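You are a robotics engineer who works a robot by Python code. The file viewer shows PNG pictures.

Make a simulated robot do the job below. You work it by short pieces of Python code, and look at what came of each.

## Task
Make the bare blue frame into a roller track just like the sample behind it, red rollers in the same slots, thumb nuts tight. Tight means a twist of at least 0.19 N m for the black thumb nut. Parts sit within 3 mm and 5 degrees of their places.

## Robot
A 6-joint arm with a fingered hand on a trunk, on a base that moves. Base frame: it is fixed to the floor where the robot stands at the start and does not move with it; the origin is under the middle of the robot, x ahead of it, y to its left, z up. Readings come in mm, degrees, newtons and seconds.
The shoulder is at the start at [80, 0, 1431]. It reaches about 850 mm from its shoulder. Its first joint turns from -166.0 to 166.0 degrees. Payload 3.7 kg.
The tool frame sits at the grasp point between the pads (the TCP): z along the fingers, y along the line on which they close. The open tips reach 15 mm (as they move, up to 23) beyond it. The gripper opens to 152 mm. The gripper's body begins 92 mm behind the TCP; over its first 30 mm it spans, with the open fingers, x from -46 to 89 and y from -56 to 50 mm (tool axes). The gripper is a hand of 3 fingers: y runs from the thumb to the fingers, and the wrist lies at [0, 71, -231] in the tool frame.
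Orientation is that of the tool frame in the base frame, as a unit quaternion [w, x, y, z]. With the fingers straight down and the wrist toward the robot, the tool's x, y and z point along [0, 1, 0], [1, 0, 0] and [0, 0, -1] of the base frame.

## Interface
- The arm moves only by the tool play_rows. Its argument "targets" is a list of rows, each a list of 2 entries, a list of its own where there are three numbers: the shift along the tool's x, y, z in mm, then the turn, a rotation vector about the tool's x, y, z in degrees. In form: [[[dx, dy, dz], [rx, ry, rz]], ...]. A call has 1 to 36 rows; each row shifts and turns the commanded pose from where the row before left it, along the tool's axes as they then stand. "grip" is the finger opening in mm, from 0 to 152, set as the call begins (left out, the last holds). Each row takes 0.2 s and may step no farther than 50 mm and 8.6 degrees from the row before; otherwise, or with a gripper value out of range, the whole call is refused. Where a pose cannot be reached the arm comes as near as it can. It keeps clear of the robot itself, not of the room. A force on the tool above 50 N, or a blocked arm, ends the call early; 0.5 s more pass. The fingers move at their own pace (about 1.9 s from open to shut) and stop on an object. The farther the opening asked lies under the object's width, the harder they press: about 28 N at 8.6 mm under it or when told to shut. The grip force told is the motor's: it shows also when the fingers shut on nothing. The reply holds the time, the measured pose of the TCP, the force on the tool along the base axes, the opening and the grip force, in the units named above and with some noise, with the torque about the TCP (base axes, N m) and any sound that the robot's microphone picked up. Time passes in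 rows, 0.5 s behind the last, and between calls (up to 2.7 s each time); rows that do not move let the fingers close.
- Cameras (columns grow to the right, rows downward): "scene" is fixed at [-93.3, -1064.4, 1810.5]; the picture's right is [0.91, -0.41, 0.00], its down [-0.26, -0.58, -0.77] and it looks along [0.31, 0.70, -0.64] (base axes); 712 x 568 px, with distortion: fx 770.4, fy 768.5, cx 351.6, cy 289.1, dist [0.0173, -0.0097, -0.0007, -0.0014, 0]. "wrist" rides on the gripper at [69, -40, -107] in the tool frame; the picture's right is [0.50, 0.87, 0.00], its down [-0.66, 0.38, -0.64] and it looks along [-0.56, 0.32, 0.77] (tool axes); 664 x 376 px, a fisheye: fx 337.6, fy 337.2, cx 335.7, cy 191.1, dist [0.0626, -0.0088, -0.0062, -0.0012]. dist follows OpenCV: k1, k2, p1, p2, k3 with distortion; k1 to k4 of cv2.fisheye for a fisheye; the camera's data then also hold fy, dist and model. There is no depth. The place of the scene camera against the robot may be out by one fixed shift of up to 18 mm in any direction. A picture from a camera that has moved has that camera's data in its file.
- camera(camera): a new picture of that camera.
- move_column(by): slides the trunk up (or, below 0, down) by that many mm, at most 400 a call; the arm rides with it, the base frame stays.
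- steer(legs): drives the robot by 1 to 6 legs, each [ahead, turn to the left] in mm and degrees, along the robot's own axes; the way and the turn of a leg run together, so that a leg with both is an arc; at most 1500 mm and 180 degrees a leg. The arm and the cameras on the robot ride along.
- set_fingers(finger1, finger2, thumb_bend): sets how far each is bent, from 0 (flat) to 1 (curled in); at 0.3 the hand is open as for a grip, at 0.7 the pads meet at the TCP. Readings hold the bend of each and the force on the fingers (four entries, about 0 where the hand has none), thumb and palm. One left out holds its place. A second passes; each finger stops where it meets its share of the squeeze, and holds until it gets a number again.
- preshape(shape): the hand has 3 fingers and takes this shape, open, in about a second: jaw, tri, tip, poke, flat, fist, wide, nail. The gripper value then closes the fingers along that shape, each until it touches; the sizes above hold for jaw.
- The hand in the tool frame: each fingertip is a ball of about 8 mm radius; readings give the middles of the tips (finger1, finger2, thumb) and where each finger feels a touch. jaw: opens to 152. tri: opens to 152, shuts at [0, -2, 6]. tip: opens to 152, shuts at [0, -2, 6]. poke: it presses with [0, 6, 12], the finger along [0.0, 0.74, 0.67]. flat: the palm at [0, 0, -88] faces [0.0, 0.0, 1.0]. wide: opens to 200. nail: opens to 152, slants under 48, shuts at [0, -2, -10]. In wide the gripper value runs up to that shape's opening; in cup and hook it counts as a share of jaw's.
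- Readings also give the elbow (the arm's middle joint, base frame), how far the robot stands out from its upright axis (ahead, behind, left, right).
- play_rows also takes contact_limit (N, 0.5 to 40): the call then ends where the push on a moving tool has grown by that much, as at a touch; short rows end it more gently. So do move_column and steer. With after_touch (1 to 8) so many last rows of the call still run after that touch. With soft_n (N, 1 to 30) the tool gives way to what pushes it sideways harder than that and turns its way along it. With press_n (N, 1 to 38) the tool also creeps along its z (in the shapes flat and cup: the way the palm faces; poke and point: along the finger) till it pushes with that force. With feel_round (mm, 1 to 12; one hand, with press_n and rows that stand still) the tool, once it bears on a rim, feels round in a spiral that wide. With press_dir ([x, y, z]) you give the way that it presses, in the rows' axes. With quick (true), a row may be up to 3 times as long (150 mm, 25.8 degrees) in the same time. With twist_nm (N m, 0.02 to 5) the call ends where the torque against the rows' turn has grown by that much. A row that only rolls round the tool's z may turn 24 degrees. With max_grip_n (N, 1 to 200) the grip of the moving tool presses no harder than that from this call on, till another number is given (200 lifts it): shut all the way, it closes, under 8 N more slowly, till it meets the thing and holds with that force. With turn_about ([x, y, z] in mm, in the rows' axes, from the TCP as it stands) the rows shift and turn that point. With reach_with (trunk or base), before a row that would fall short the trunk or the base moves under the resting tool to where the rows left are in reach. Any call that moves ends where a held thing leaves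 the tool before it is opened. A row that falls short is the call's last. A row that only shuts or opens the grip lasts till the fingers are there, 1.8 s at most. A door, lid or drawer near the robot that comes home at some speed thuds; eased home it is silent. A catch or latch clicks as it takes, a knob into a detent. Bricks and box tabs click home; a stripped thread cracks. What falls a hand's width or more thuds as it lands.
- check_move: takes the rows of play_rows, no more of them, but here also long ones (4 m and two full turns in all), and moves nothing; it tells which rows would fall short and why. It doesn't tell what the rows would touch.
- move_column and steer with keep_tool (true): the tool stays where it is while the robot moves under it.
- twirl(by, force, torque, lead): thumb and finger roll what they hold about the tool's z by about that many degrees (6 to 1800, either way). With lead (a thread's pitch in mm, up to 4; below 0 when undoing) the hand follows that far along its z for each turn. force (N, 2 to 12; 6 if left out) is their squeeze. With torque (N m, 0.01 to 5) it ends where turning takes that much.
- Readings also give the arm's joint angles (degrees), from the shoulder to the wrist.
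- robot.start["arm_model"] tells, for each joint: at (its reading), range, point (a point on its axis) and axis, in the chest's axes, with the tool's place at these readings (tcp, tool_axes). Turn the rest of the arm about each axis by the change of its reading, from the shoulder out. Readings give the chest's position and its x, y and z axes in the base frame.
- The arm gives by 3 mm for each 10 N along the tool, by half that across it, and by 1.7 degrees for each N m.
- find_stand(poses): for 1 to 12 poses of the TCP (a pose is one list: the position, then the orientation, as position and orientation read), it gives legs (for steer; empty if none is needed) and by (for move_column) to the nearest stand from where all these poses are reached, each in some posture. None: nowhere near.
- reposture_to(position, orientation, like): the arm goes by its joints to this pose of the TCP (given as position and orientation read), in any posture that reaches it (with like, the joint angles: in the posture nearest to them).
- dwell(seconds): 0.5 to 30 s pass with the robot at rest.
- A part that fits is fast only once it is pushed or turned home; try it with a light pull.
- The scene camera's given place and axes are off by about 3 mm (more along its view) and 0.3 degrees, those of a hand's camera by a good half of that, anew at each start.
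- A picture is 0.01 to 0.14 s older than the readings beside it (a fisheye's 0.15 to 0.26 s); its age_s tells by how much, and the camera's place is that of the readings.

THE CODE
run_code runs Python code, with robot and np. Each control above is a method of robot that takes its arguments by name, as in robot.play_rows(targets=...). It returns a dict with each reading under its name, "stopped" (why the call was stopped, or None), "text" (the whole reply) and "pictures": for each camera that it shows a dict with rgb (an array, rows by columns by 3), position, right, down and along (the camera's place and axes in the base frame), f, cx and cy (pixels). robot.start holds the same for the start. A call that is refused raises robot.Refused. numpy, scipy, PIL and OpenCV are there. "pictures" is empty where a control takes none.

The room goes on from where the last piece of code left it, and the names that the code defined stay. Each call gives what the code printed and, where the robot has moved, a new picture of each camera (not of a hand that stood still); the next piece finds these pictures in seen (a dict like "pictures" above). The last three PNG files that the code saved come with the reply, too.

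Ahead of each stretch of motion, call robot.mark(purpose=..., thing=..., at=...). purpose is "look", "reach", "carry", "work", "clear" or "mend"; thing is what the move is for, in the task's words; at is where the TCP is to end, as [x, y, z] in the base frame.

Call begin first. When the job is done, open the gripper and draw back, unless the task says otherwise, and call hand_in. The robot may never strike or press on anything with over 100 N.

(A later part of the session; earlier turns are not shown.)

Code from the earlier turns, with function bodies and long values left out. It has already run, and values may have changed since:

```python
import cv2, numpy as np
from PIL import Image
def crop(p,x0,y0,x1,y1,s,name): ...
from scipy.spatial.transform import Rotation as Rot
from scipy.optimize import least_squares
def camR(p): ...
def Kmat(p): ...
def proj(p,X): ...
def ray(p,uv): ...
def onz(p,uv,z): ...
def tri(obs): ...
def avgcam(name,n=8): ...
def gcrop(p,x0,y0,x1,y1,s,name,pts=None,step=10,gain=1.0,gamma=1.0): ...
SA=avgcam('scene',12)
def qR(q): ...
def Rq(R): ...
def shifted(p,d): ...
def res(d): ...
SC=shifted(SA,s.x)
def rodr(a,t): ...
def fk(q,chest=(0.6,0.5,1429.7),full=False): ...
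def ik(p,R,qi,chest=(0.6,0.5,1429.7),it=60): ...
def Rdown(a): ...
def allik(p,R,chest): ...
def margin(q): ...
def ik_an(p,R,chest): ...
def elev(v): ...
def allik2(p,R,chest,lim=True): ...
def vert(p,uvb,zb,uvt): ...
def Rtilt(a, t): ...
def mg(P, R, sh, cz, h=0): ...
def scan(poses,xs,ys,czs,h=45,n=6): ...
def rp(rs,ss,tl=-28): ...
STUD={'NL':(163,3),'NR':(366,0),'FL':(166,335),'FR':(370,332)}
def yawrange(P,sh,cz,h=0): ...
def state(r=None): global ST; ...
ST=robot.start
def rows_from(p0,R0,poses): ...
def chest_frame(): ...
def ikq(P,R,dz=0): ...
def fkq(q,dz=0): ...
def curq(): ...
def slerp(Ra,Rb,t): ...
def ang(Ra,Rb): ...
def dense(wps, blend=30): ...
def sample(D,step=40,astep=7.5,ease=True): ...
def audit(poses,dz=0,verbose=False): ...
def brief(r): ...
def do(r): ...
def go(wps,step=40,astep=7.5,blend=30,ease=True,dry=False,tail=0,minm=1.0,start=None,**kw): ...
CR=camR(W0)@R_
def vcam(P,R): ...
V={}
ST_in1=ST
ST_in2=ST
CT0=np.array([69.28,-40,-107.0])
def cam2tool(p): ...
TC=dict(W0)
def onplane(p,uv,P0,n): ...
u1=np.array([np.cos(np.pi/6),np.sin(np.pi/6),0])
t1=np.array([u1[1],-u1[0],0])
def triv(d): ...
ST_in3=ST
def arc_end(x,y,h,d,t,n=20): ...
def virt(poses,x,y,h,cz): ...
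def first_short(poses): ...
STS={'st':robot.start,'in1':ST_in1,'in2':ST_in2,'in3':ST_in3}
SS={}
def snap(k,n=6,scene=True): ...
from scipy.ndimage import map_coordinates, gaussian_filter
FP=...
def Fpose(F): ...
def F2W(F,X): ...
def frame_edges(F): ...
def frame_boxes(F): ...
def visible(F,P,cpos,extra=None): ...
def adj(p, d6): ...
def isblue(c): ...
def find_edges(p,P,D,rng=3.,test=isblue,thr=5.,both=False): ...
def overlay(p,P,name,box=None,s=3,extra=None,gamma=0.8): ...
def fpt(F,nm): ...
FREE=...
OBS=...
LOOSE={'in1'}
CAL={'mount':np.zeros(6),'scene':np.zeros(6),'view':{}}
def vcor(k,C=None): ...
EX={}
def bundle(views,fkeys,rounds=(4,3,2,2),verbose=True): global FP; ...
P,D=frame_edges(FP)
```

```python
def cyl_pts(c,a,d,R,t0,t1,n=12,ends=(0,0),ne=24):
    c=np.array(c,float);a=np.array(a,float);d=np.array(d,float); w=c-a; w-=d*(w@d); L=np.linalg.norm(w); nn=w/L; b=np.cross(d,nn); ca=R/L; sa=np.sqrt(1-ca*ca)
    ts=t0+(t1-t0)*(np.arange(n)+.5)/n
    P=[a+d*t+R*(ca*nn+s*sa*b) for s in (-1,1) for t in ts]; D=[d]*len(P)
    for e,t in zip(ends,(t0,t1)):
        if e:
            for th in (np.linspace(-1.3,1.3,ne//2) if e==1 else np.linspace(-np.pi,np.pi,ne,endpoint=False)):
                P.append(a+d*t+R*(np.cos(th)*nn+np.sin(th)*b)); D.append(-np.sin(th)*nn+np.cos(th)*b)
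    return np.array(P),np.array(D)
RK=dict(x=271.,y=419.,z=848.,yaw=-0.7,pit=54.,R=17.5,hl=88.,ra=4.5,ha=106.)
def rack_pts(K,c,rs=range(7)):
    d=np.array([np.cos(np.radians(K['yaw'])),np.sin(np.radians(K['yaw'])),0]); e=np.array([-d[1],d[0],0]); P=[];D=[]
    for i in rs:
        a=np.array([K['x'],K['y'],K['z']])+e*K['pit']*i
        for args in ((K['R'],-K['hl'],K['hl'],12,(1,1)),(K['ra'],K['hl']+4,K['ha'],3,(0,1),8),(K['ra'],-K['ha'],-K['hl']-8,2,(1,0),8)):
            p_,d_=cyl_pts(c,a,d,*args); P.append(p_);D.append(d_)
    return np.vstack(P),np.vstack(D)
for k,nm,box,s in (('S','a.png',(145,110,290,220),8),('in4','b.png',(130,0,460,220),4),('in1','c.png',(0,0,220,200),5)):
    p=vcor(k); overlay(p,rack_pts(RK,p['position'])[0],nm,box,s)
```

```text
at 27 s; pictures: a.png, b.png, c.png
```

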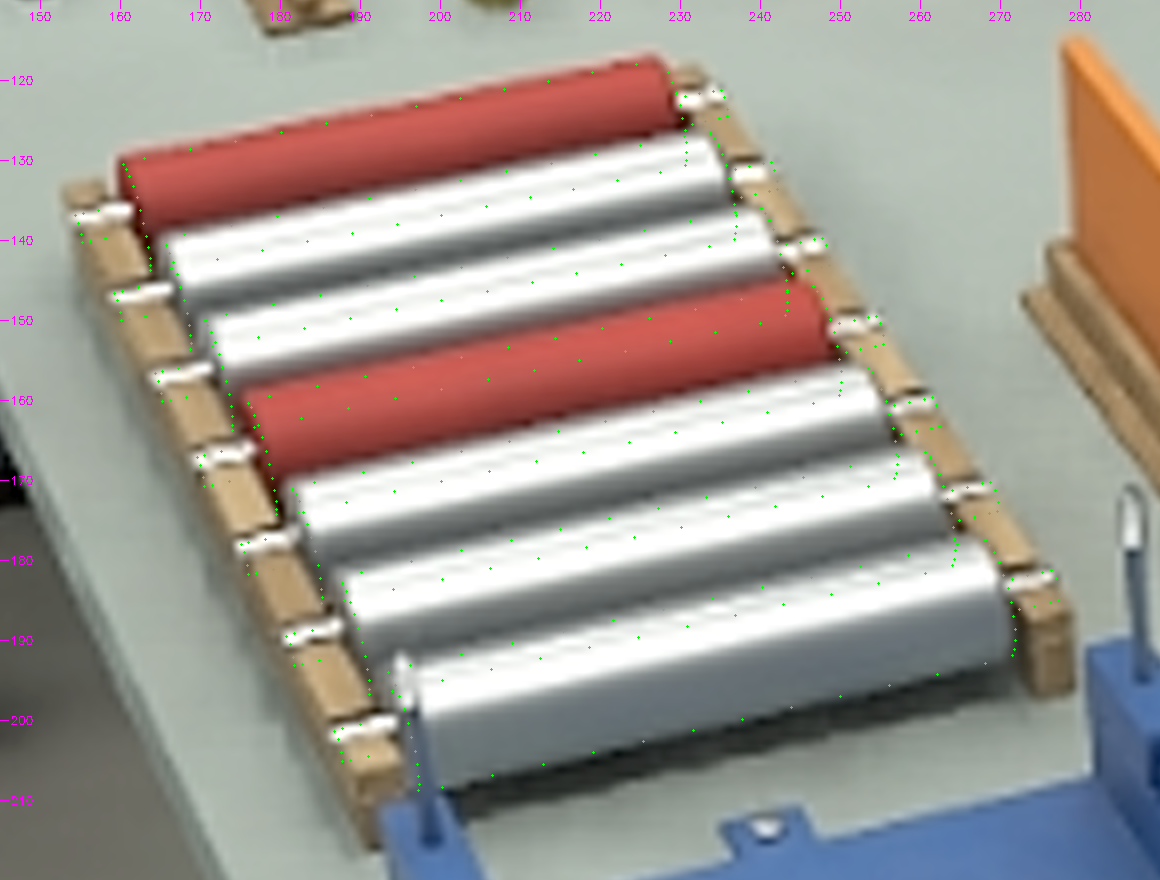

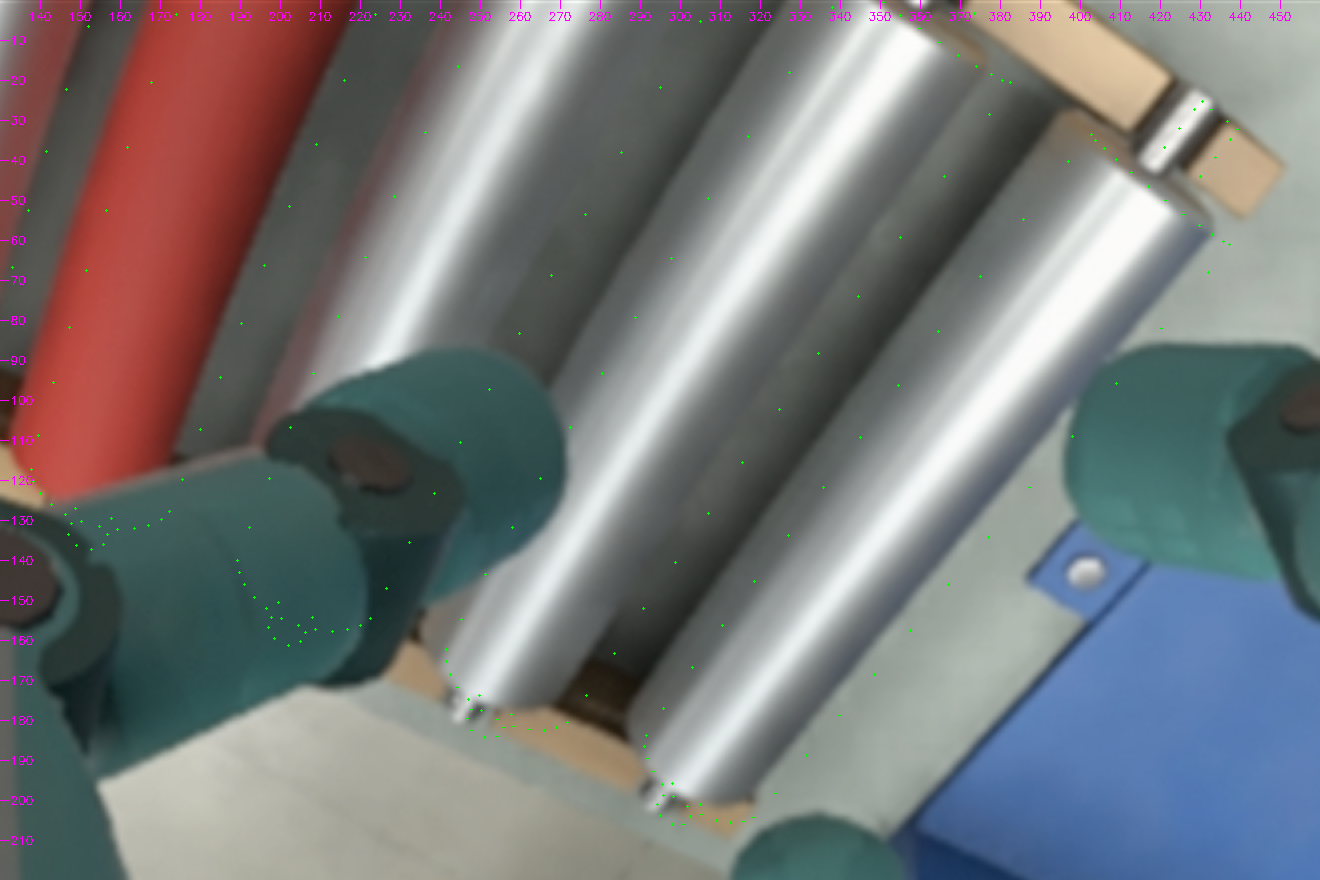

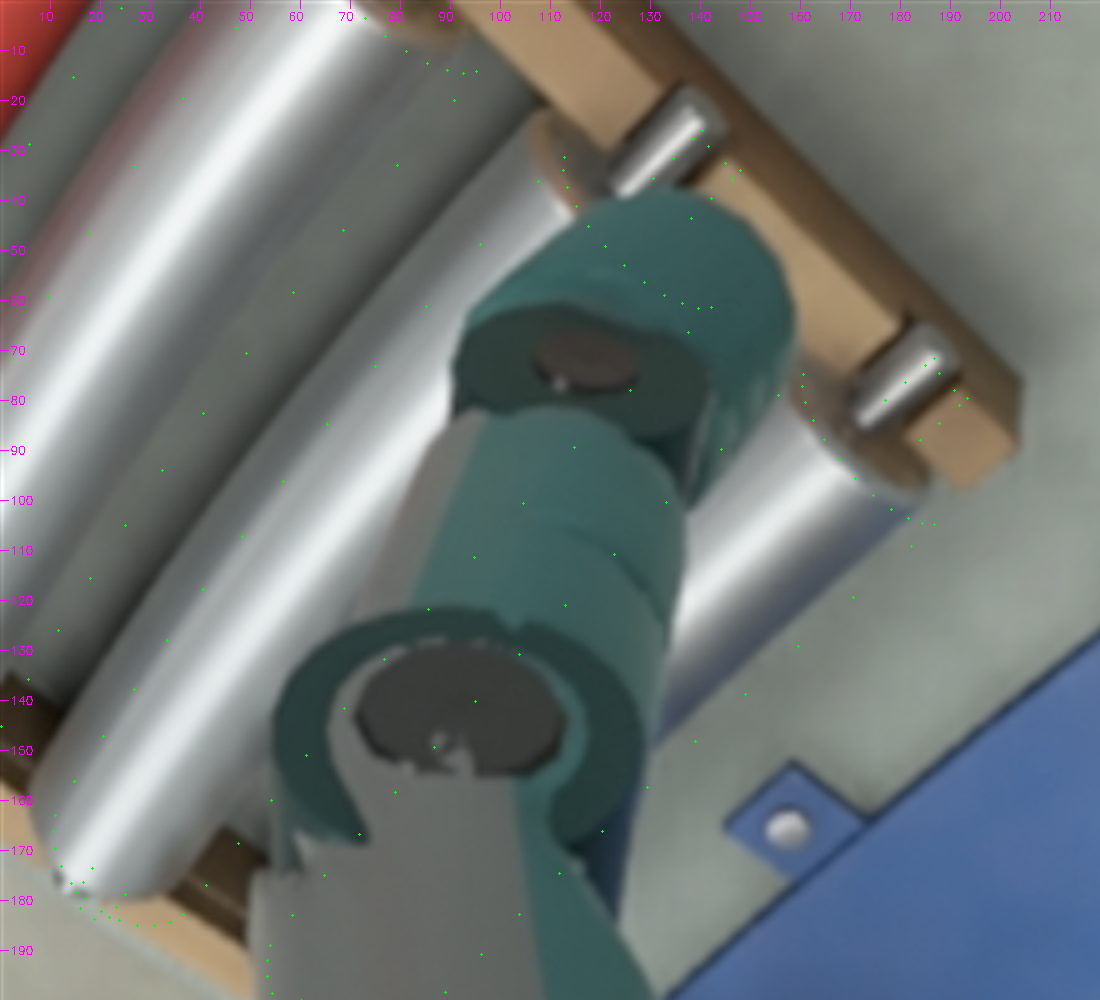

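```python
def soft(r,c): return np.sign(r)*c*np.sqrt(np.log1p((r/c)**2))
def isteal(c): return (c[...,1]>c[...,0]*1.35+3)&(c[...,2]>c[...,0]*1.25+2)&(c[...,1]>c[...,2]*0.88)
def fitmodel(M,keys,fun,cams,rounds=(3,2,1.5,1.5),test=None,prior=None,thr=6,extra=None,quiet=False):
    M=dict(M); M0=dict(M)
    for rng in rounds:
        ED=[]
        for p in cams:
            P,D=fun(M,p['position']); ok,uv,n,gm,ca,cb=find_edges(p,P,D,rng if p['model']=='fisheye' else min(rng,1.5),test=test,thr=thr); ok&=~(isteal(ca)|isteal(cb))
            if p.get('mask') is not None: 
                ii=np.clip(uv.round().astype(int),0,[p['rgb'].shape[1]-1,p['rgb'].shape[0]-1]); ok&=~p['mask'][ii[:,1],ii[:,0]]
            ED.append((np.where(ok)[0],uv[ok],n[ok]))
        def res(x,info=False):
            m=dict(M); m.update(zip(keys,x)); r=[[(m[k]-M0[k])/(prior or {}).get(k,20) for k in keys]]
            for p,(i,uv,n) in zip(cams,ED):
                if len(i):
                    e=((proj(p,fun(m,p['position'])[0][i])-uv)*n).sum(1); r.append(soft(e,0.5)/0.5)
                    if info: print(' n',len(e),'med %.2f'%np.median(np.abs(e)),end=';')
            if extra: r.append(extra(m))
            return np.concatenate(r)
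        s=least_squares(res,[M[k] for k in keys],max_nfev=25); M.update(zip(keys,map(float,s.x)))
    if not quiet:
        res(s.x,True); sd=np.sqrt(np.diag(np.linalg.inv(s.jac.T@s.jac))); print(); print({k:(round(M[k],2),round(float(e),2)) for k,e in zip(keys,sd)})
    M['_ed']=ED
    return M
RK.update(y=424.5,z=845.5,R=17.)
RK=fitmodel(RK,['x','y','z','yaw','pit','R','hl','ra','ha'],rack_pts,[vcor(k) for k in ('S','in1','in3','in4')])
for k,nm,box,s in (('S','a.png',(145,110,290,220),8),('in4','b.png',(0,0,460,220),3)):
    p=vcor(k); overlay(p,rack_pts(RK,p['position'])[0],nm,box,s)
```

```text
n 335 med 0.47; n 68 med 0.56; n 187 med 0.37; n 185 med 0.36;
{'x': (270.91, 0.08), 'y': (424.58, 0.07), 'z': (844.83, 0.13), 'yaw': (-0.73, 0.02), 'pit': (54.0, 0.03), 'R': (18.34, 0.05), 'hl': (87.41, 0.07), 'ra': (3.44, 0.09), 'ha': (106.91, 0.12)}
at 27 s; pictures: a.png, b.png
```

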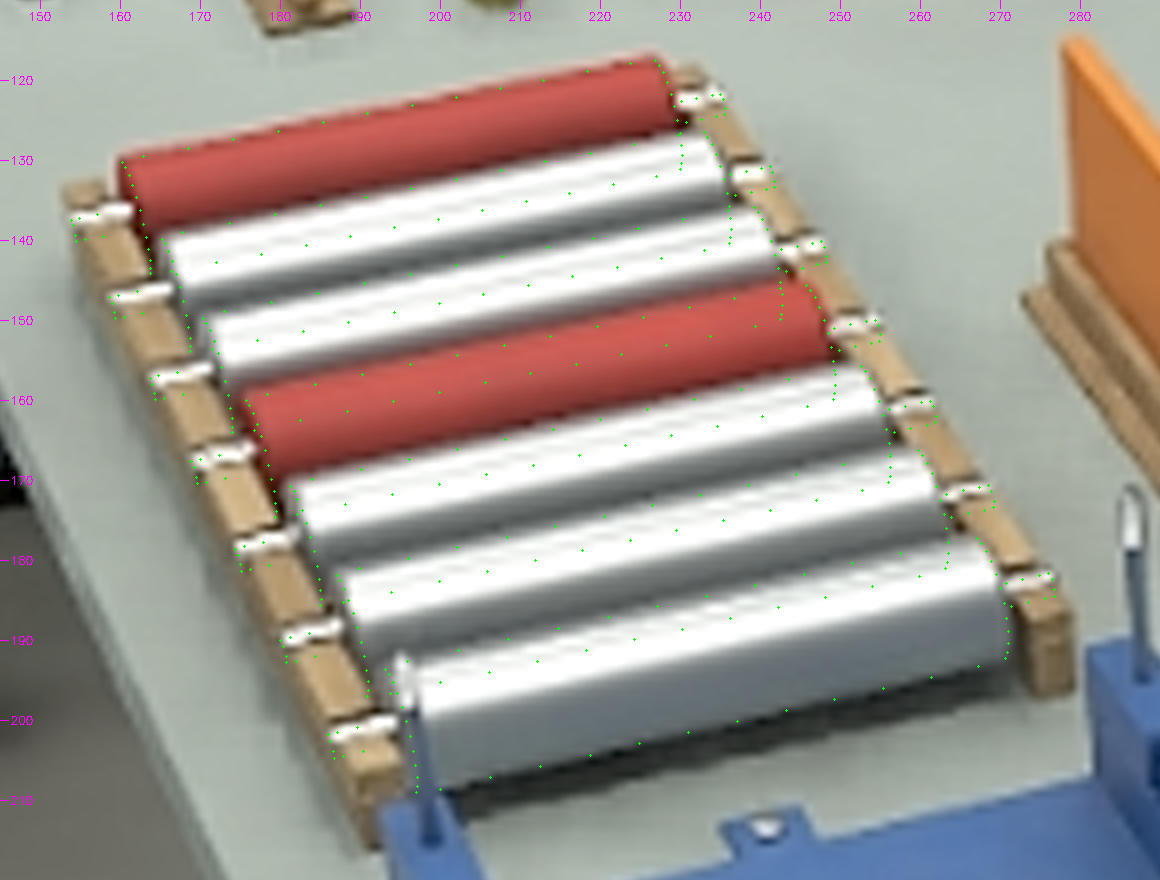

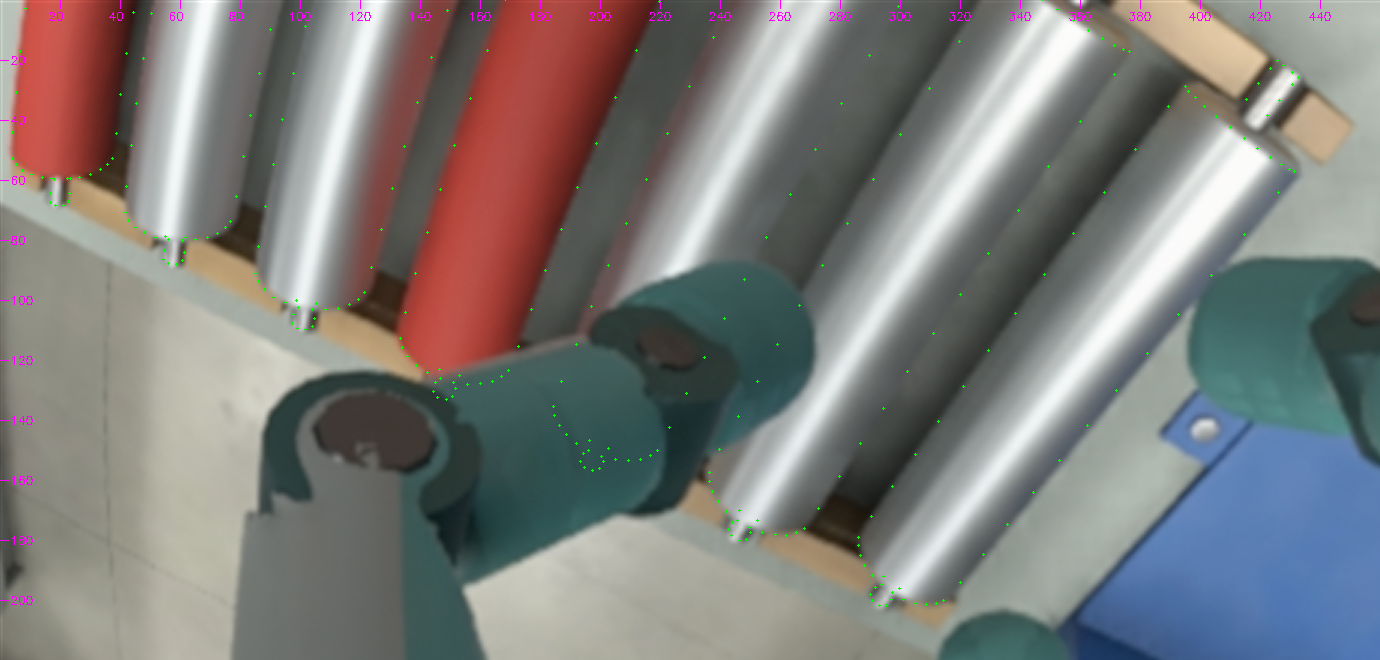

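```python
def tcam(k=None):
    q=adj(TC,CAL['mount'])
    if k: q['rgb']=V[k]['rgb']
    return q
FU=[np.array([np.cos(a),np.sin(a),0]) for a in np.radians([30,150,270])]
def tip_pts(M,c):
    P=[];D=[]
    for u in FU:
        C=u*M['r']+[M['ox'],M['oy'],M['z']]; sl=np.radians(M['sl']); ax=u*np.sin(sl)+np.array([0,0,-np.cos(sl)])
        w=np.array(c)-C; L=np.linalg.norm(w); w/=L; e1=-(ax-w*(ax@w)); e1/=np.linalg.norm(e1); e2=np.cross(w,e1); ca=M['R']/L; sa=np.sqrt(1-ca*ca)
        for th in np.linspace(-1.4,1.4,15):
            P.append(C+M['R']*(ca*w+sa*(np.cos(th)*e1+np.sin(th)*e2))); D.append(-np.sin(th)*e1+np.cos(th)*e2)
        p_,d_=cyl_pts(c,C,ax,M['R'],0,10,4); P+=list(p_);D+=list(d_)
    return np.array(P),np.array(D)
_it=isteal; isteal=lambda c: np.zeros(c.shape[:-1],bool)
TM=fitmodel(dict(r=39.,z=8.,R=10.5,sl=40.,ox=0.,oy=0.),['r','z','R','sl'],tip_pts,[tcam('in4')],rounds=(6,4,3,2),test=_it)
TM2=fitmodel(TM,['r','z','R','sl','ox','oy'],tip_pts,[tcam('in4')],rounds=(3,2),test=_it)
TM3=fitmodel(dict(r=85.,z=6.,R=10.5,sl=0.,ox=0.,oy=0.),['r','z','R','sl','ox','oy'],tip_pts,[tcam('st')],rounds=(6,4,3,2),test=_it)
isteal=_it
print(STS['in4']['fingertips'])
overlay(tcam('in4'),np.vstack([tip_pts(TM2,tcam()['position'])[0],ST['fingertips']]),'a.png',(180,70,500,280),4)
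for nm,uv,off in (('mid55',(534,146.5),12),('dist55',(460.5,101.3),10)):
    X=onplane(tcam(),uv,t1*off,t1); print(nm,X@u1,X[2])
```

```text
n 49 med 0.64;
{'r': (39.95, 0.12), 'z': (5.64, 0.15), 'R': (11.25, 0.08), 'sl': (42.5, 2.14)}
 n 59 med 0.38;
{'r': (39.49, 5.52), 'z': (6.02, 15.82), 'R': (10.75, 1.5), 'sl': (46.87, 1.49), 'ox': (0.55, 9.41), 'oy': (0.36, 5.33)}
 n 43 med 0.14;
{'r': (86.72, 10.72), 'z': (4.66, 13.82), 'R': (10.88, 1.35), 'sl': (-6.58, 1.16), 'ox': (0.22, 8.36), 'oy': (0.33, 4.71)}
[[31.3, 17.2, 6.6], [-32.5, 17.3, 6.1], [-0.2, -37.2, 5.1]]
mid55 60.726193017490274 -47.50576911878528
dist55 52.43694738109143 -12.643554914754915
at 27 s; pictures: a.png
```

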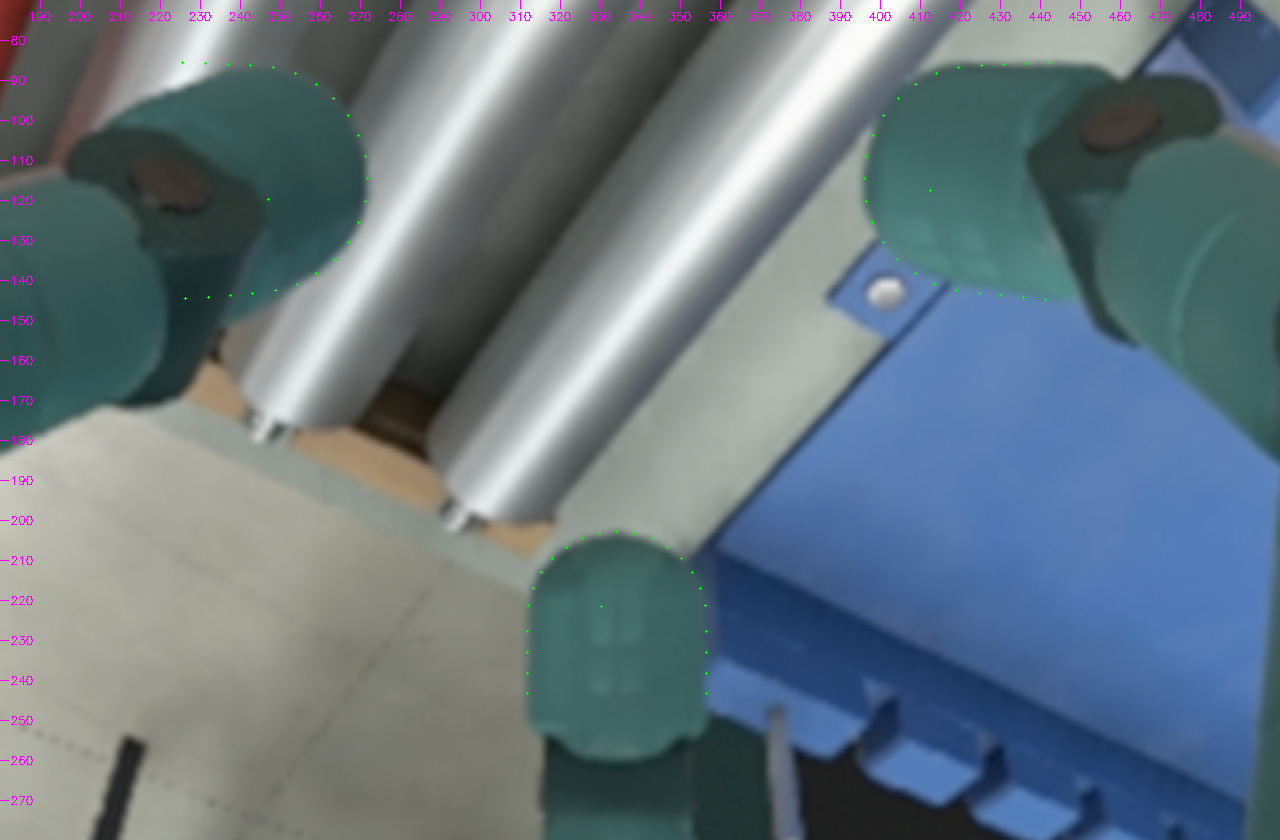

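```python
def rackP(i):
    a=np.radians(RK['yaw']); return np.array([RK['x']-np.sin(a)*RK['pit']*i,RK['y']+np.cos(a)*RK['pit']*i,RK['z']])
def slotP(k,z): return F2W(FP,(0,(4-k)*44.,z))[0]
HD=270-0.72
G=np.array([0,-8.7,8.])
Rg=Rtilt(HD,25); Pg=rackP(0)-Rg@G; pre=Pg-Rg[:,2]*45
rows=go([(Pg-Rg[:,2]*95,Rtilt(HD,18)),(pre,Rg)],dry=2,tail=2)
t=robot.check_move(targets=rows)['text']; print(t)
assert t.startswith('every')
r=go([(Pg-Rg[:,2]*95,Rtilt(HD,18)),(pre,Rg)],tail=2,grip=60)
print(pre,r['fingertips']); snap('p0')
```

```text
[315. 463. 994.] tilt 2 [ 25.  -3. 122.  35. -95. 131.]
[306. 446. 983.] tilt 5 [ 30.  -7. 123.  39. -92. 126.]
[293. 420. 965.] tilt 10 [ 39. -14. 123.  47. -90. 116.]
[280. 394. 948.] tilt 14 [ 50. -18. 121.  54. -92. 104.]
[271. 381. 920.] tilt 20 [ 61. -20. 113.  60. -94.  91.]
[270. 390. 899.] tilt 23 [ 61. -20. 106.  63. -92.  85.]
[271. 394. 889.] tilt 25 [ 62. -19. 103.  65. -91.  82.]
rows 9 audit (20.3, 13.1, 1123)
every row is in reach
fingertips at the last pose, as now bent (base frame): [[302.0, 380.0, 875.0], [239.0, 380.0, 876.0], [271.0, 430.0, 899.0]]
t 28.8 stop None | p [271.1, 393.1, 887.6] hd -90.83 z [0.007, 0.42, -0.908] | F [0.5, -0.4, 0.2] M [0.02, 0.03, 0.02] | w 59.0 gf 0.1 [0.0, 0.0, 0.0, 0.1, 0.0, 0.1] | cz 1466.4
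[270.53 394.3  889.19] [[33.2, 19.0, 7.0], [-33.6, 18.4, 6.0], [-0.3, -37.8, 5.3]]
p0 cam-tcp [269.92 393.75 888.49] read [271.1, 393.1, 887.6] drot [-0.21  0.16  0.09]
at 29 s; pictures: scene, wrist
```

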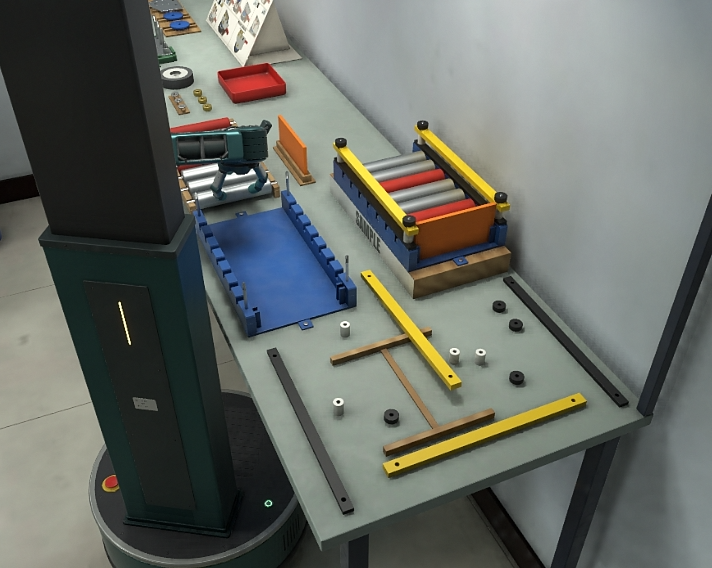

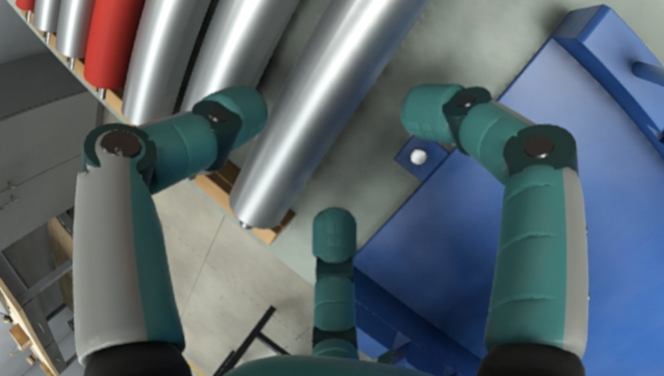

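```python
# nominal mount, from the stated place and axes
_a=np.radians(30); _t=np.radians(40)
CRn=np.array([[np.sin(_a),np.cos(_a),0],[-np.cos(_t)*np.cos(_a),np.cos(_t)*np.sin(_a),-np.sin(_t)],[-np.sin(_t)*np.cos(_a),np.sin(_t)*np.sin(_a),np.cos(_t)]])
print(np.degrees(Rot.from_matrix(CRn.T@CR).as_rotvec()))
CR=CRn; TC['right'],TC['down'],TC['along']=CR
TP={}; RAW={}
def fuse(k):
    RAW.setdefault(k,{a:V[k][a] for a in ('position','right','down','along')})
    p1,R1=cam2tool(RAW[k]); p2,R2=np.array(STS[k]['position']),qR(STS[k]['orientation'])
    p=(p1+p2)/2; R=slerp(R1,R2,0.5); TP[k]=(p,R)
    V[k]['position']=p+R@CT0; V[k]['right'],V[k]['down'],V[k]['along']=CR@R.T
    return p1-p2,np.degrees(Rot.from_matrix(R2.T@R1).as_rotvec())
for k in ('st','in1','in3','in4','p0'): print(k,*fuse(k))
def snap(k,n=6,scene=True):
    V[k]=avgcam('wrist',n); STS[k]={a:b for a,b in ST.items() if a!='pictures'}; RAW.pop(k,None)
    if scene: SS[k]=avgcam('scene',n)
    print(k,'cam-read',*fuse(k))
def toolpose(k):
    # tool pose that agrees with the fitted camera
    p=vcor(k); t=tcam(); R=camR(p).T@camR(t); return np.array(p['position'])-R@np.array(t['position']),R
OBS['p0']={'tabF':(419.2,157.2)}
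bundle(['S','st','in1','in3','in4','p0'],[k for k in FP if k not in ('zs',)])
RK=fitmodel(RK,['x','y','z','yaw','pit','R','hl'],rack_pts,[vcor(k) for k in ('S','in1','in3','in4','p0')])
p_,R_=toolpose('p0'); print('roller in tool',R_.T@(rackP(0)-p_),p_,TP['p0'][0])
p=vcor('p0'); P,D=frame_edges(FP); overlay(p,np.vstack([rack_pts(RK,p['position'])[0],P[visible(FP,P,p['position'])]]),'a.png',(0,0,664,376),2)
```

```text
[-0.04  0.12 -0.03]
st [0.14 0.62 0.38] [ 0.04 -0.12  0.03]
in1 [-0.14  0.44 -0.45] [-0.04 -0.2  -0.04]
in3 [-0.79  1.16  0.19] [-0.1  -0.22 -0.02]
in4 [-0.39 -0.68 -0.45] [-0.11 -0.08  0.06]
p0 [-1.43  0.69  1.05] [ 0.24 -0.28 -0.06]
S edges 383 med 0.13 view None {'bFL': [0.3, 0.9]}
st edges 39 med 0.21 view [ 0.43  0.27 -0.09 -0.03  0.02  0.  ] {'s2': [0.9, 0.1]}
in1 edges 304 med 0.20 view [ 6.28 -1.48 -0.03 -0.13  1.67 -0.82] {'cFRo': [0.1, -0.9], 'cFRit': [-1.2, 1.7]}
in3 edges 272 med 0.21 view [0.3  0.16 0.6  0.03 0.03 0.  ] {}
in4 edges 273 med 0.21 view [-0.12 -0.6   0.05  0.04  0.03 -0.04] {'cFRo': [-0.1, -1.0], 'bFR': [-0.9, -0.4], 'bNR': [-1.0, -1.0]}
p0 edges 48 med 0.19 view [-0.5   0.47 -0.21 -0.06 -0.06  0.04] {}
{'cx': (267.35, 1.17), 'cy': (161.12, 1.44), 'yaw': (-0.73, 0.14), 'z0': (818.26, 1.4), 'Wi': (92.42, 0.34), 'Wo': (110.42, 0.39), 'Lh': (189.59, 0.74), 'H': (49.97, 0.46), 'tf': (6.22, 0.49), 'pit': (44.03, 0.17), 'v0': (0.3, 0.26), 'ws': (12.55, 0.37), 'wc': (12.28, 0.29), 'us': (101.5, 0.42), 'vs': (164.57, 0.68), 'Hs': (109.86, 0.69)}
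mount [ 0.74  1.87  2.2  -0.09  0.1   0.03] [0.73 1.11 0.98 0.08 0.11 0.12] scene [-9.75  4.83  1.37  0.08  0.19  0.16]
{'tabF': [269.9, 363.5, 824.1], 'y1a': [431.9, 31.5, 832.2], 's1': [323.1, -93.3, 843.6], 's2': [234.8, -263.3, 842.7], 'b1a': [181.5, -100.1, 825.5], 'snut': [494.2, -7.7, 977.9], 's4': [512.7, -260.9, 843.5], 'y2b': [601.8, -414.2, 830.5]}
 n 343 med 0.48; n 81 med 0.72; n 197 med 0.46; n 188 med 0.52; n 108 med 0.62;
{'x': (270.51, 0.07), 'y': (424.42, 0.05), 'z': (843.13, 0.09), 'yaw': (-0.67, 0.02), 'pit': (54.29, 0.03), 'R': (18.56, 0.04), 'hl': (87.62, 0.06)}
roller in tool [ 0.43 -8.76 54.4 ] [269.78 393.56 888.77] [270.39 393.45 888.12]
at 29 s; pictures: a.png
```

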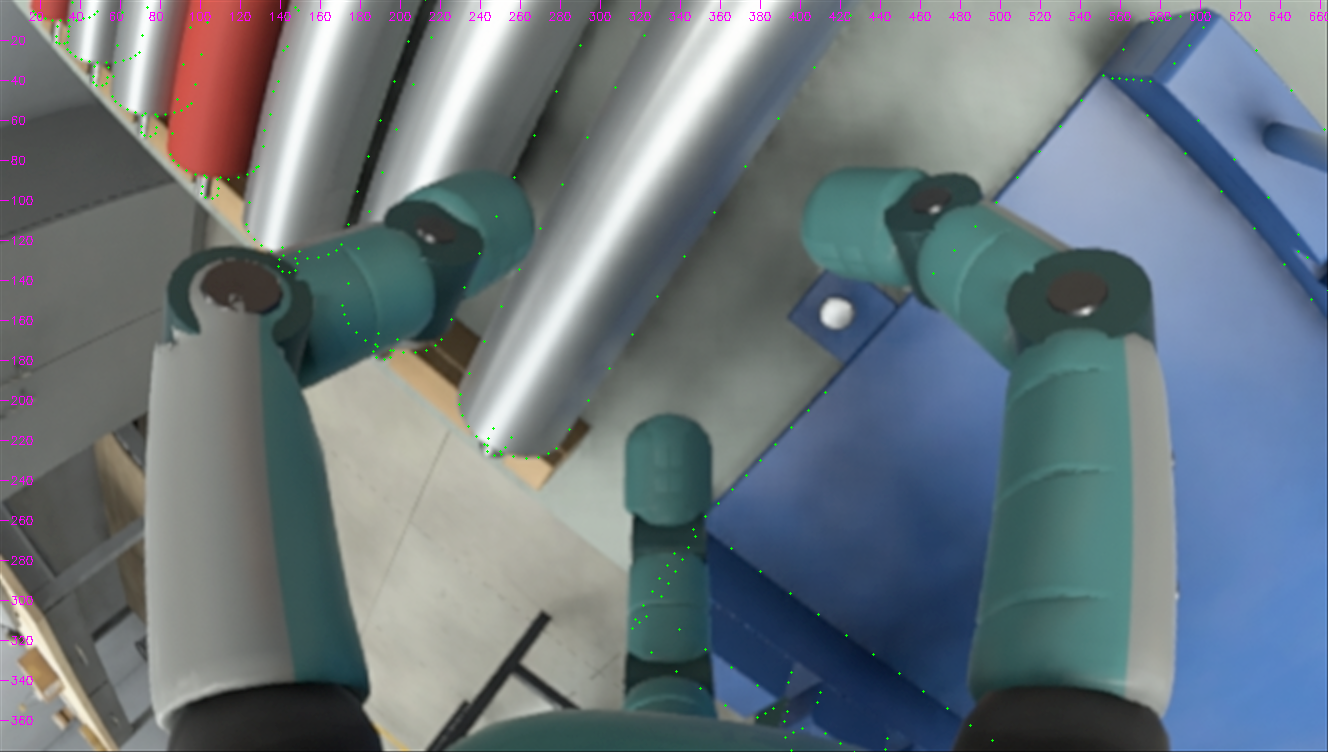

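```python
def rel(d,rv=(0,0,0),n=None,step=12,tail=0,**kw):
    d=np.array(d,float); n=n or max(1,int(np.ceil(max(np.linalg.norm(d)/step,np.linalg.norm(rv)/7))))
    return do(robot.play_rows(targets=[[(d/n).tolist(),(np.array(rv,float)/n).tolist()]]*n+[[[0,0,0],[0,0,0]]]*tail,**kw))
def still(n=1,**kw): return do(robot.play_rows(targets=[[[0,0,0],[0,0,0]]]*n,**kw))
r=rel((0.3,0,46.5),contact_limit=6)
if r['stopped'] is None:
    r=still(3,grip=40); print(r['fingertips'],r['text'])
snap('g0')
```

```text
t 31.1 stop None | p [270.5, 413.8, 847.2] hd -90.72 z [0.007, 0.422, -0.907] | F [-0.3, -0.3, -0.2] M [-0.01, -0.01, 0.02] | w 59.0 gf 0.0 [0.1, 0.0, 0.0, 0.0, 0.0, 0.1] | cz 1466.4
t 32.4 stop None | p [270.4, 409.7, 845.3] hd -90.70 z [0.005, 0.42, -0.908] | F [0.2, -6.3, 0.9] M [-0.06, 0.01, 0.03] | w 48.2 gf 27.8 [22.1, 22.4, 0.2, 0.1, 36.1, 0.0] | cz 1465.3
[[14.7, 8.1, 1.3], [-14.7, 9.0, 1.2], [-0.1, -38.5, 7.6]] time_s: 32.4
position: [270.4, 409.7, 845.3]
orientation: [-0.215, 0.977, -0.006, 0.001]
ft_force: [0.2, -6.3, 0.9]
mean force: [0.11, -1.83, -0.15]
moment: [-0.06, 0.01, 0.03]
gripper_width: 48.2
finger_force: 27.8
shape: jaw
bend: [0.68, 0.68, 0.54]
finger forces: [22.1, 22.4, 0.2, 0.1, 36.1, 0.0]
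fingertips: [[14.7, 8.1, 1.3], [-14.7, 9.0, 1.2], [-0.1, -38.5, 7.6]]
touch: [[14.5, 2.8, 5.7], [-14.4, 3.4, 5.8], [-0.4, -33.4, 6.1]]
joint angles: [55.8, -16.8, 0.0, 91.2, 65.9, -81.7, 76.7]
elbow: [28.8, 245.2, 1129.1]
joints allow a turn about the tool's z of: [50.0, -80.0]
trunk travel left (down, up): [-826.0, 14.0]
robot x, y, heading: [50.0, 182.6, 56.9]
stands out: [367.0, 268.0, 304.0, 304.0]
chest position: [49.0, 178.0, 1465.3]
chest axes: [[0.545, 0.8384, 0.001], [-0.8384, 0.545, 0.0009], [0.0002, -0.0013, 1.0]]
stops so far: 1
g0 cam-read [ 0.27  1.7  -0.59] [-0.06 -0.11  0.11]
at 32 s; pictures: scene, wrist
```

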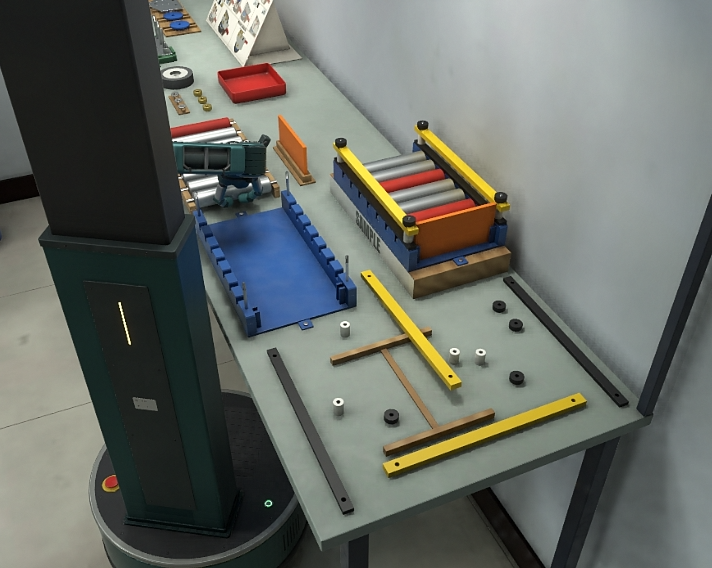

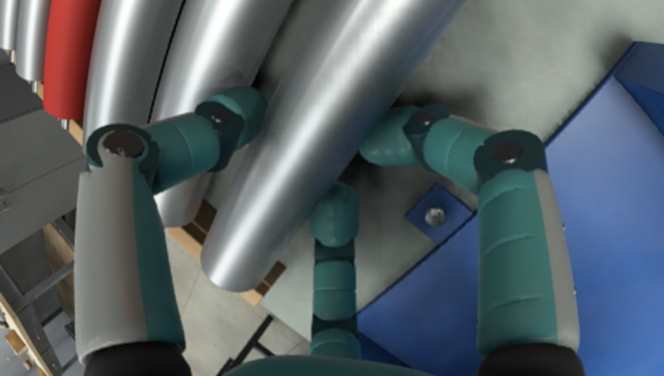

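```python
robot.mark(purpose='carry',thing='grey roller',at=slotP(7,40).tolist())
p_,R_=state()
r=go([(p_+[0,0,40],R_)],step=18,tail=2); print(r['fingertips'],r.get('touch'),r.get('mean force'))
snap('l0')
def held_pts(M,c):
    d=np.array([1,np.radians(M['ay']),np.radians(M['az'])]); d/=np.linalg.norm(d); a=np.array([M['x'],M['y'],M['z']])
    p1,d1=cyl_pts(c,a,d,M['R'],-M['hl'],M['hl'],30,(1,0),30); return p1,d1
HR=dict(x=0.,y=-14.,z=9.,ay=0.,az=0.,R=18.2,hl=87.6)
HR=fitmodel(HR,['x','y','z','ay','az'],held_pts,[tcam('l0')],rounds=(10,6,3,2),thr=4)
overlay(tcam('l0'),held_pts(HR,tcam()['position'])[0],'a.png',(150,0,520,320),3.5,extra=HR['_ed'][0][1])
```

```text
t 34.1 stop None | p [270.5, 413.7, 886.9] hd -90.70 z [0.005, 0.422, -0.907] | F [0.2, 0.1, -2.4] M [-0.03, 0.03, -0.01] | w 48.1 gf 25.6 [18.4, 17.9, 0.0, 0.1, 34.7, 0.0] | cz 1466.5
[[13.2, 8.5, 0.3], [-14.6, 7.5, 0.9], [-0.1, -38.5, 7.6]] [[13.8, 3.6, 6.5], [-14.9, 3.6, 5.9], [0.6, -34.8, 5.9]] [0.25, -0.12, -1.96]
l0 cam-read [-1.28 -0.7   0.22] [-0.06 -0.2   0.09]
 n 53 med 0.09;
{'x': (6.44, 0.66), 'y': (-16.49, 0.06), 'z': (1.57, 0.21), 'ay': (0.24, 0.07), 'az': (-0.02, 0.24)}
at 34 s; pictures: scene, wrist, a.png
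```

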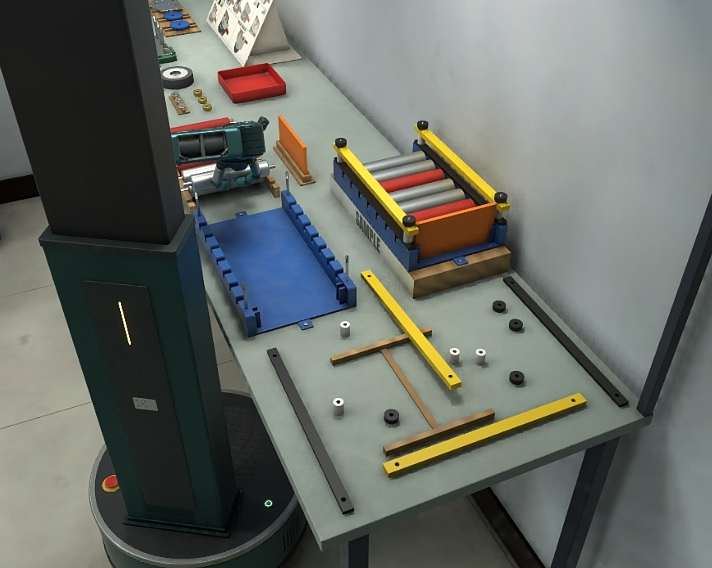

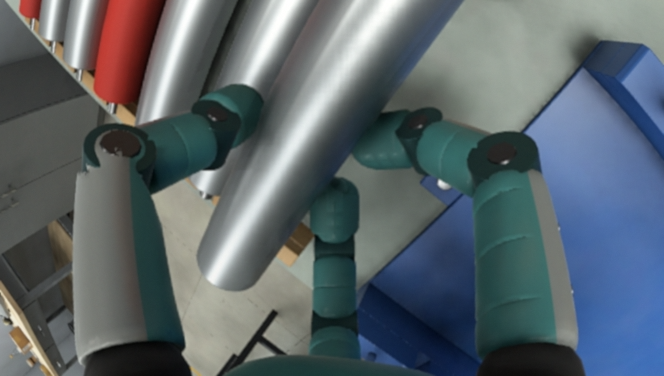

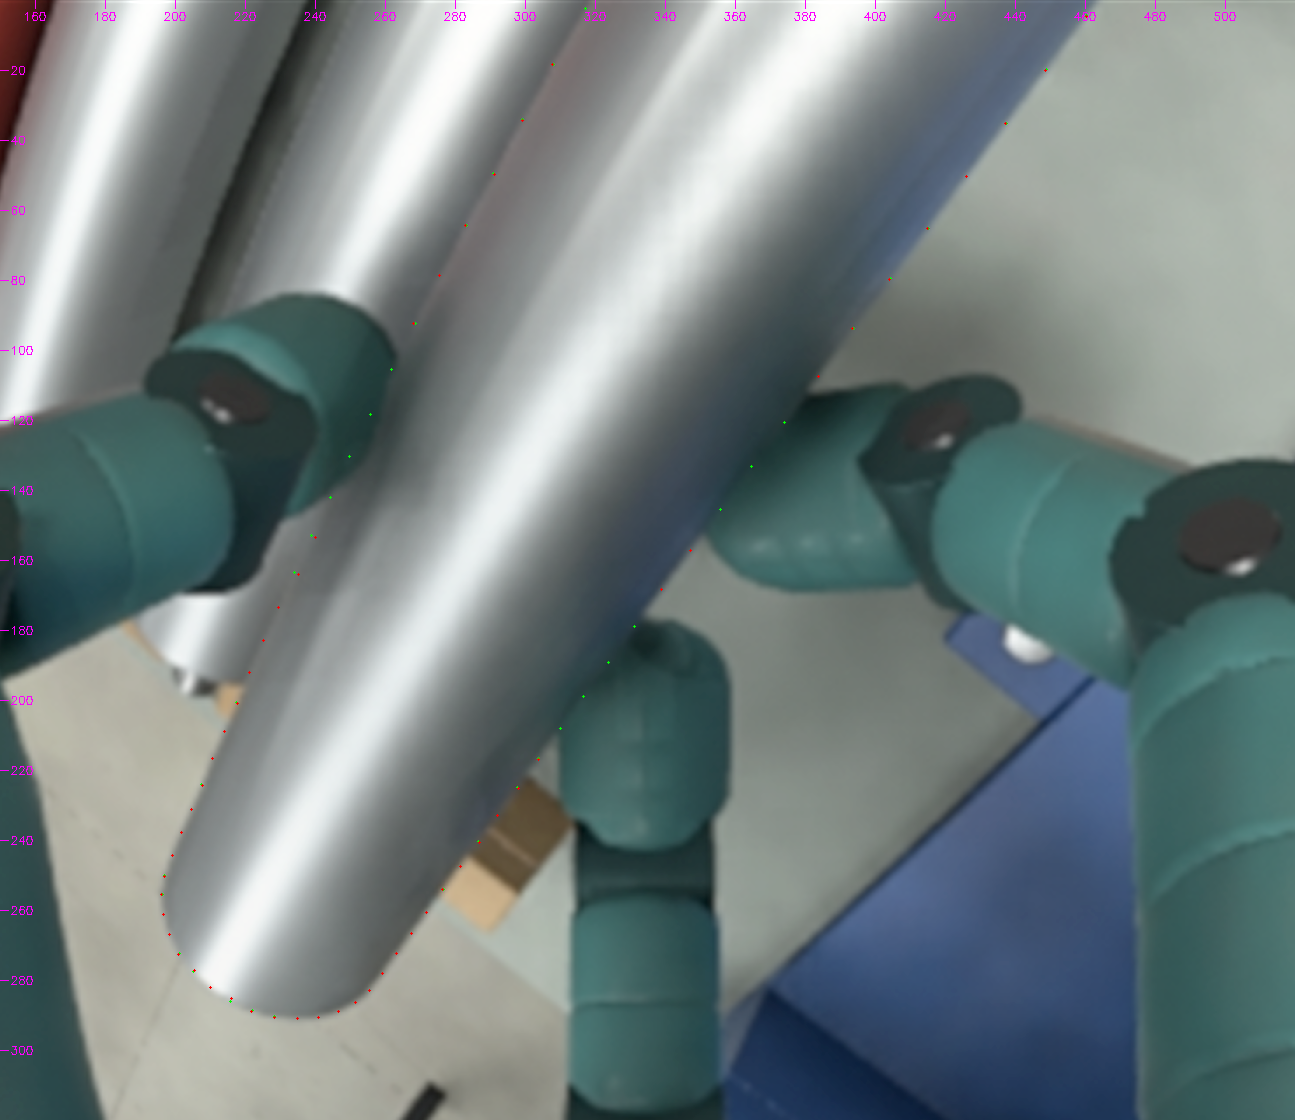

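```python
HR['R']=19.; HR=fitmodel(HR,['x','y','z','ay','az'],held_pts,[tcam('l0')],rounds=(3,2),thr=4)
G=np.array([0,HR['y'],HR['z']])
def rw(Pc,t,G_=None,hd=None):
    R=Rtilt(HD if hd is None else hd,t); return (np.array(Pc,float)-R@(G if G_ is None else G_),R)
def run(wps,**kw):
    kk={k:v for k,v in kw.items() if k in ('step','astep','blend','ease','start')}
    rows=go(wps,dry=True,**kk); t=robot.check_move(targets=rows)['text']
    assert t.startswith('every'),t
    return go(wps,minm=-2,**kw)
s7=slotP(7,68); print(s7)
wps=[rw((270.3,405,950),12),rw((269.3,326,956),-8),rw((268,220,925),-25),rw(s7+[0,10,10],-25),rw(s7,-25)]
r=run(wps,tail=2,blend=35); print(r['fingertips'],r.get('touch'),r['joint angles'])
snap('h7')
```

```text
n 56 med 0.10;
{'x': (-0.22, 0.68), 'y': (-15.59, 0.06), 'z': (6.33, 0.21), 'ay': (0.23, 0.07), 'az': (-0.08, 0.24)}
[265.67  29.13 886.26]
rows 14 audit (1.9, 11.5, 1123)
t 37.4 stop None | p [265.8, 16.4, 898.9] hd -90.86 z [-0.009, -0.425, -0.905] | F [1.1, -0.5, -2.7] M [-0.02, -0.02, -0.02] | w 48.1 gf 25.5 [17.5, 17.1, 0.0, 0.1, 34.8, 0.0] | cz 1466.5
[[13.2, 8.5, 0.3], [-14.6, 7.5, 0.9], [-0.1, -38.5, 7.6]] [[14.4, 1.8, 4.7], [-14.3, 2.0, 5.9], [0.7, -35.2, 6.2]] [105.1, -5.9, 0.0, 106.7, 10.8, -111.6, 45.9]
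h7 cam-read [-0.4   1.73 -0.97] [ 0.03 -0.12  0.09]
at 37 s; pictures: scene, wrist
```

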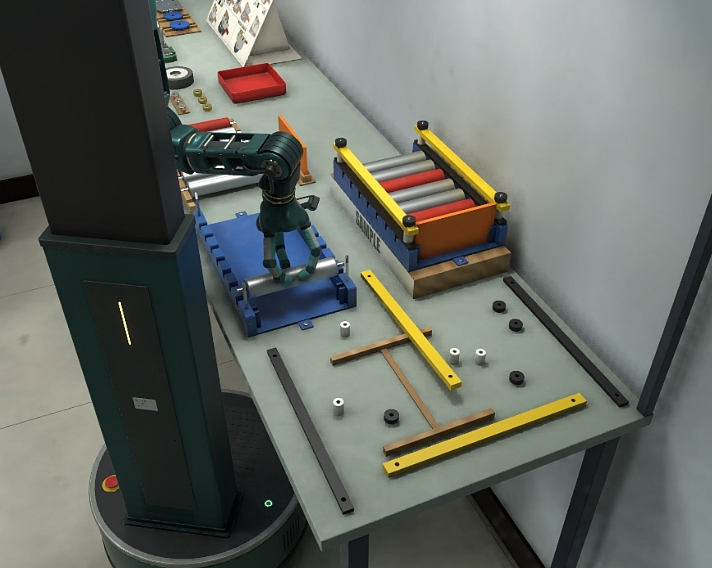

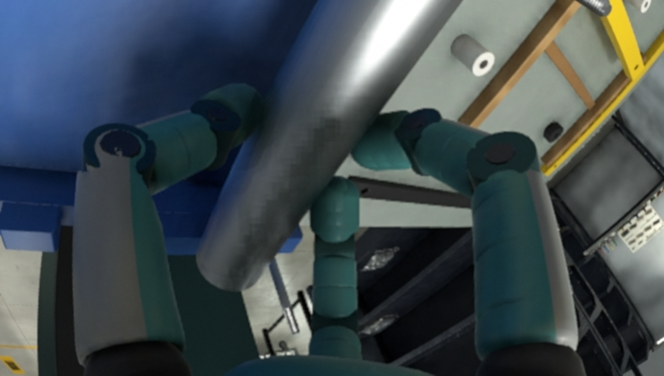

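```python
P,D=frame_edges(FP); p=vcor('h7')
print({k:proj(p,v)[0].round(1).tolist() for k,v in FREE.items()},{k:proj(p,fpt(FP,k))[0].round(1).tolist() for k in ('tNL','tNR','bNL')})
overlay(p,np.vstack([P[visible(FP,P,p['position'])],list(FREE.values())]),'a.png',(0,130,400,376),3.3,gamma=0.6)
gcrop(p,430,0,664,150,5.5,'b.png',pts=proj(p,list(FREE.values())+[fpt(FP,'tNR')]))
q=vcor('S'); q['rgb']=SS['h7']['rgb']; p_,R_=TP['h7']; c=p_+R_@G; print(c,s7)
pp=np.vstack([cyl_pts(q['position'],c,R_[:,0],19,-88,88,20,(1,1))[0],cyl_pts(q['position'],c,R_[:,0],4.5,-107,107,0,(1,1),10)[0]])
overlay(q,pp,'c.png',(225,235,365,335),9)
```

```text
{'tabF': [-144.9, 48.4], 'y1a': [445.5, -225.1], 's1': [483.2, 63.4], 's2': [502.2, 178.8], 'b1a': [363.4, 189.6], 'snut': [758.2, -72.2], 's4': [667.9, -13.4], 'y2b': [696.5, -1.4]} {'tNL': [293.2, 331.7], 'tNR': [603.2, 7.1], 'bNL': [264.9, 246.4]}
[265.74  28.68 886.06] [265.67  29.13 886.26]
at 37 s; pictures: a.png, b.png, c.png
```

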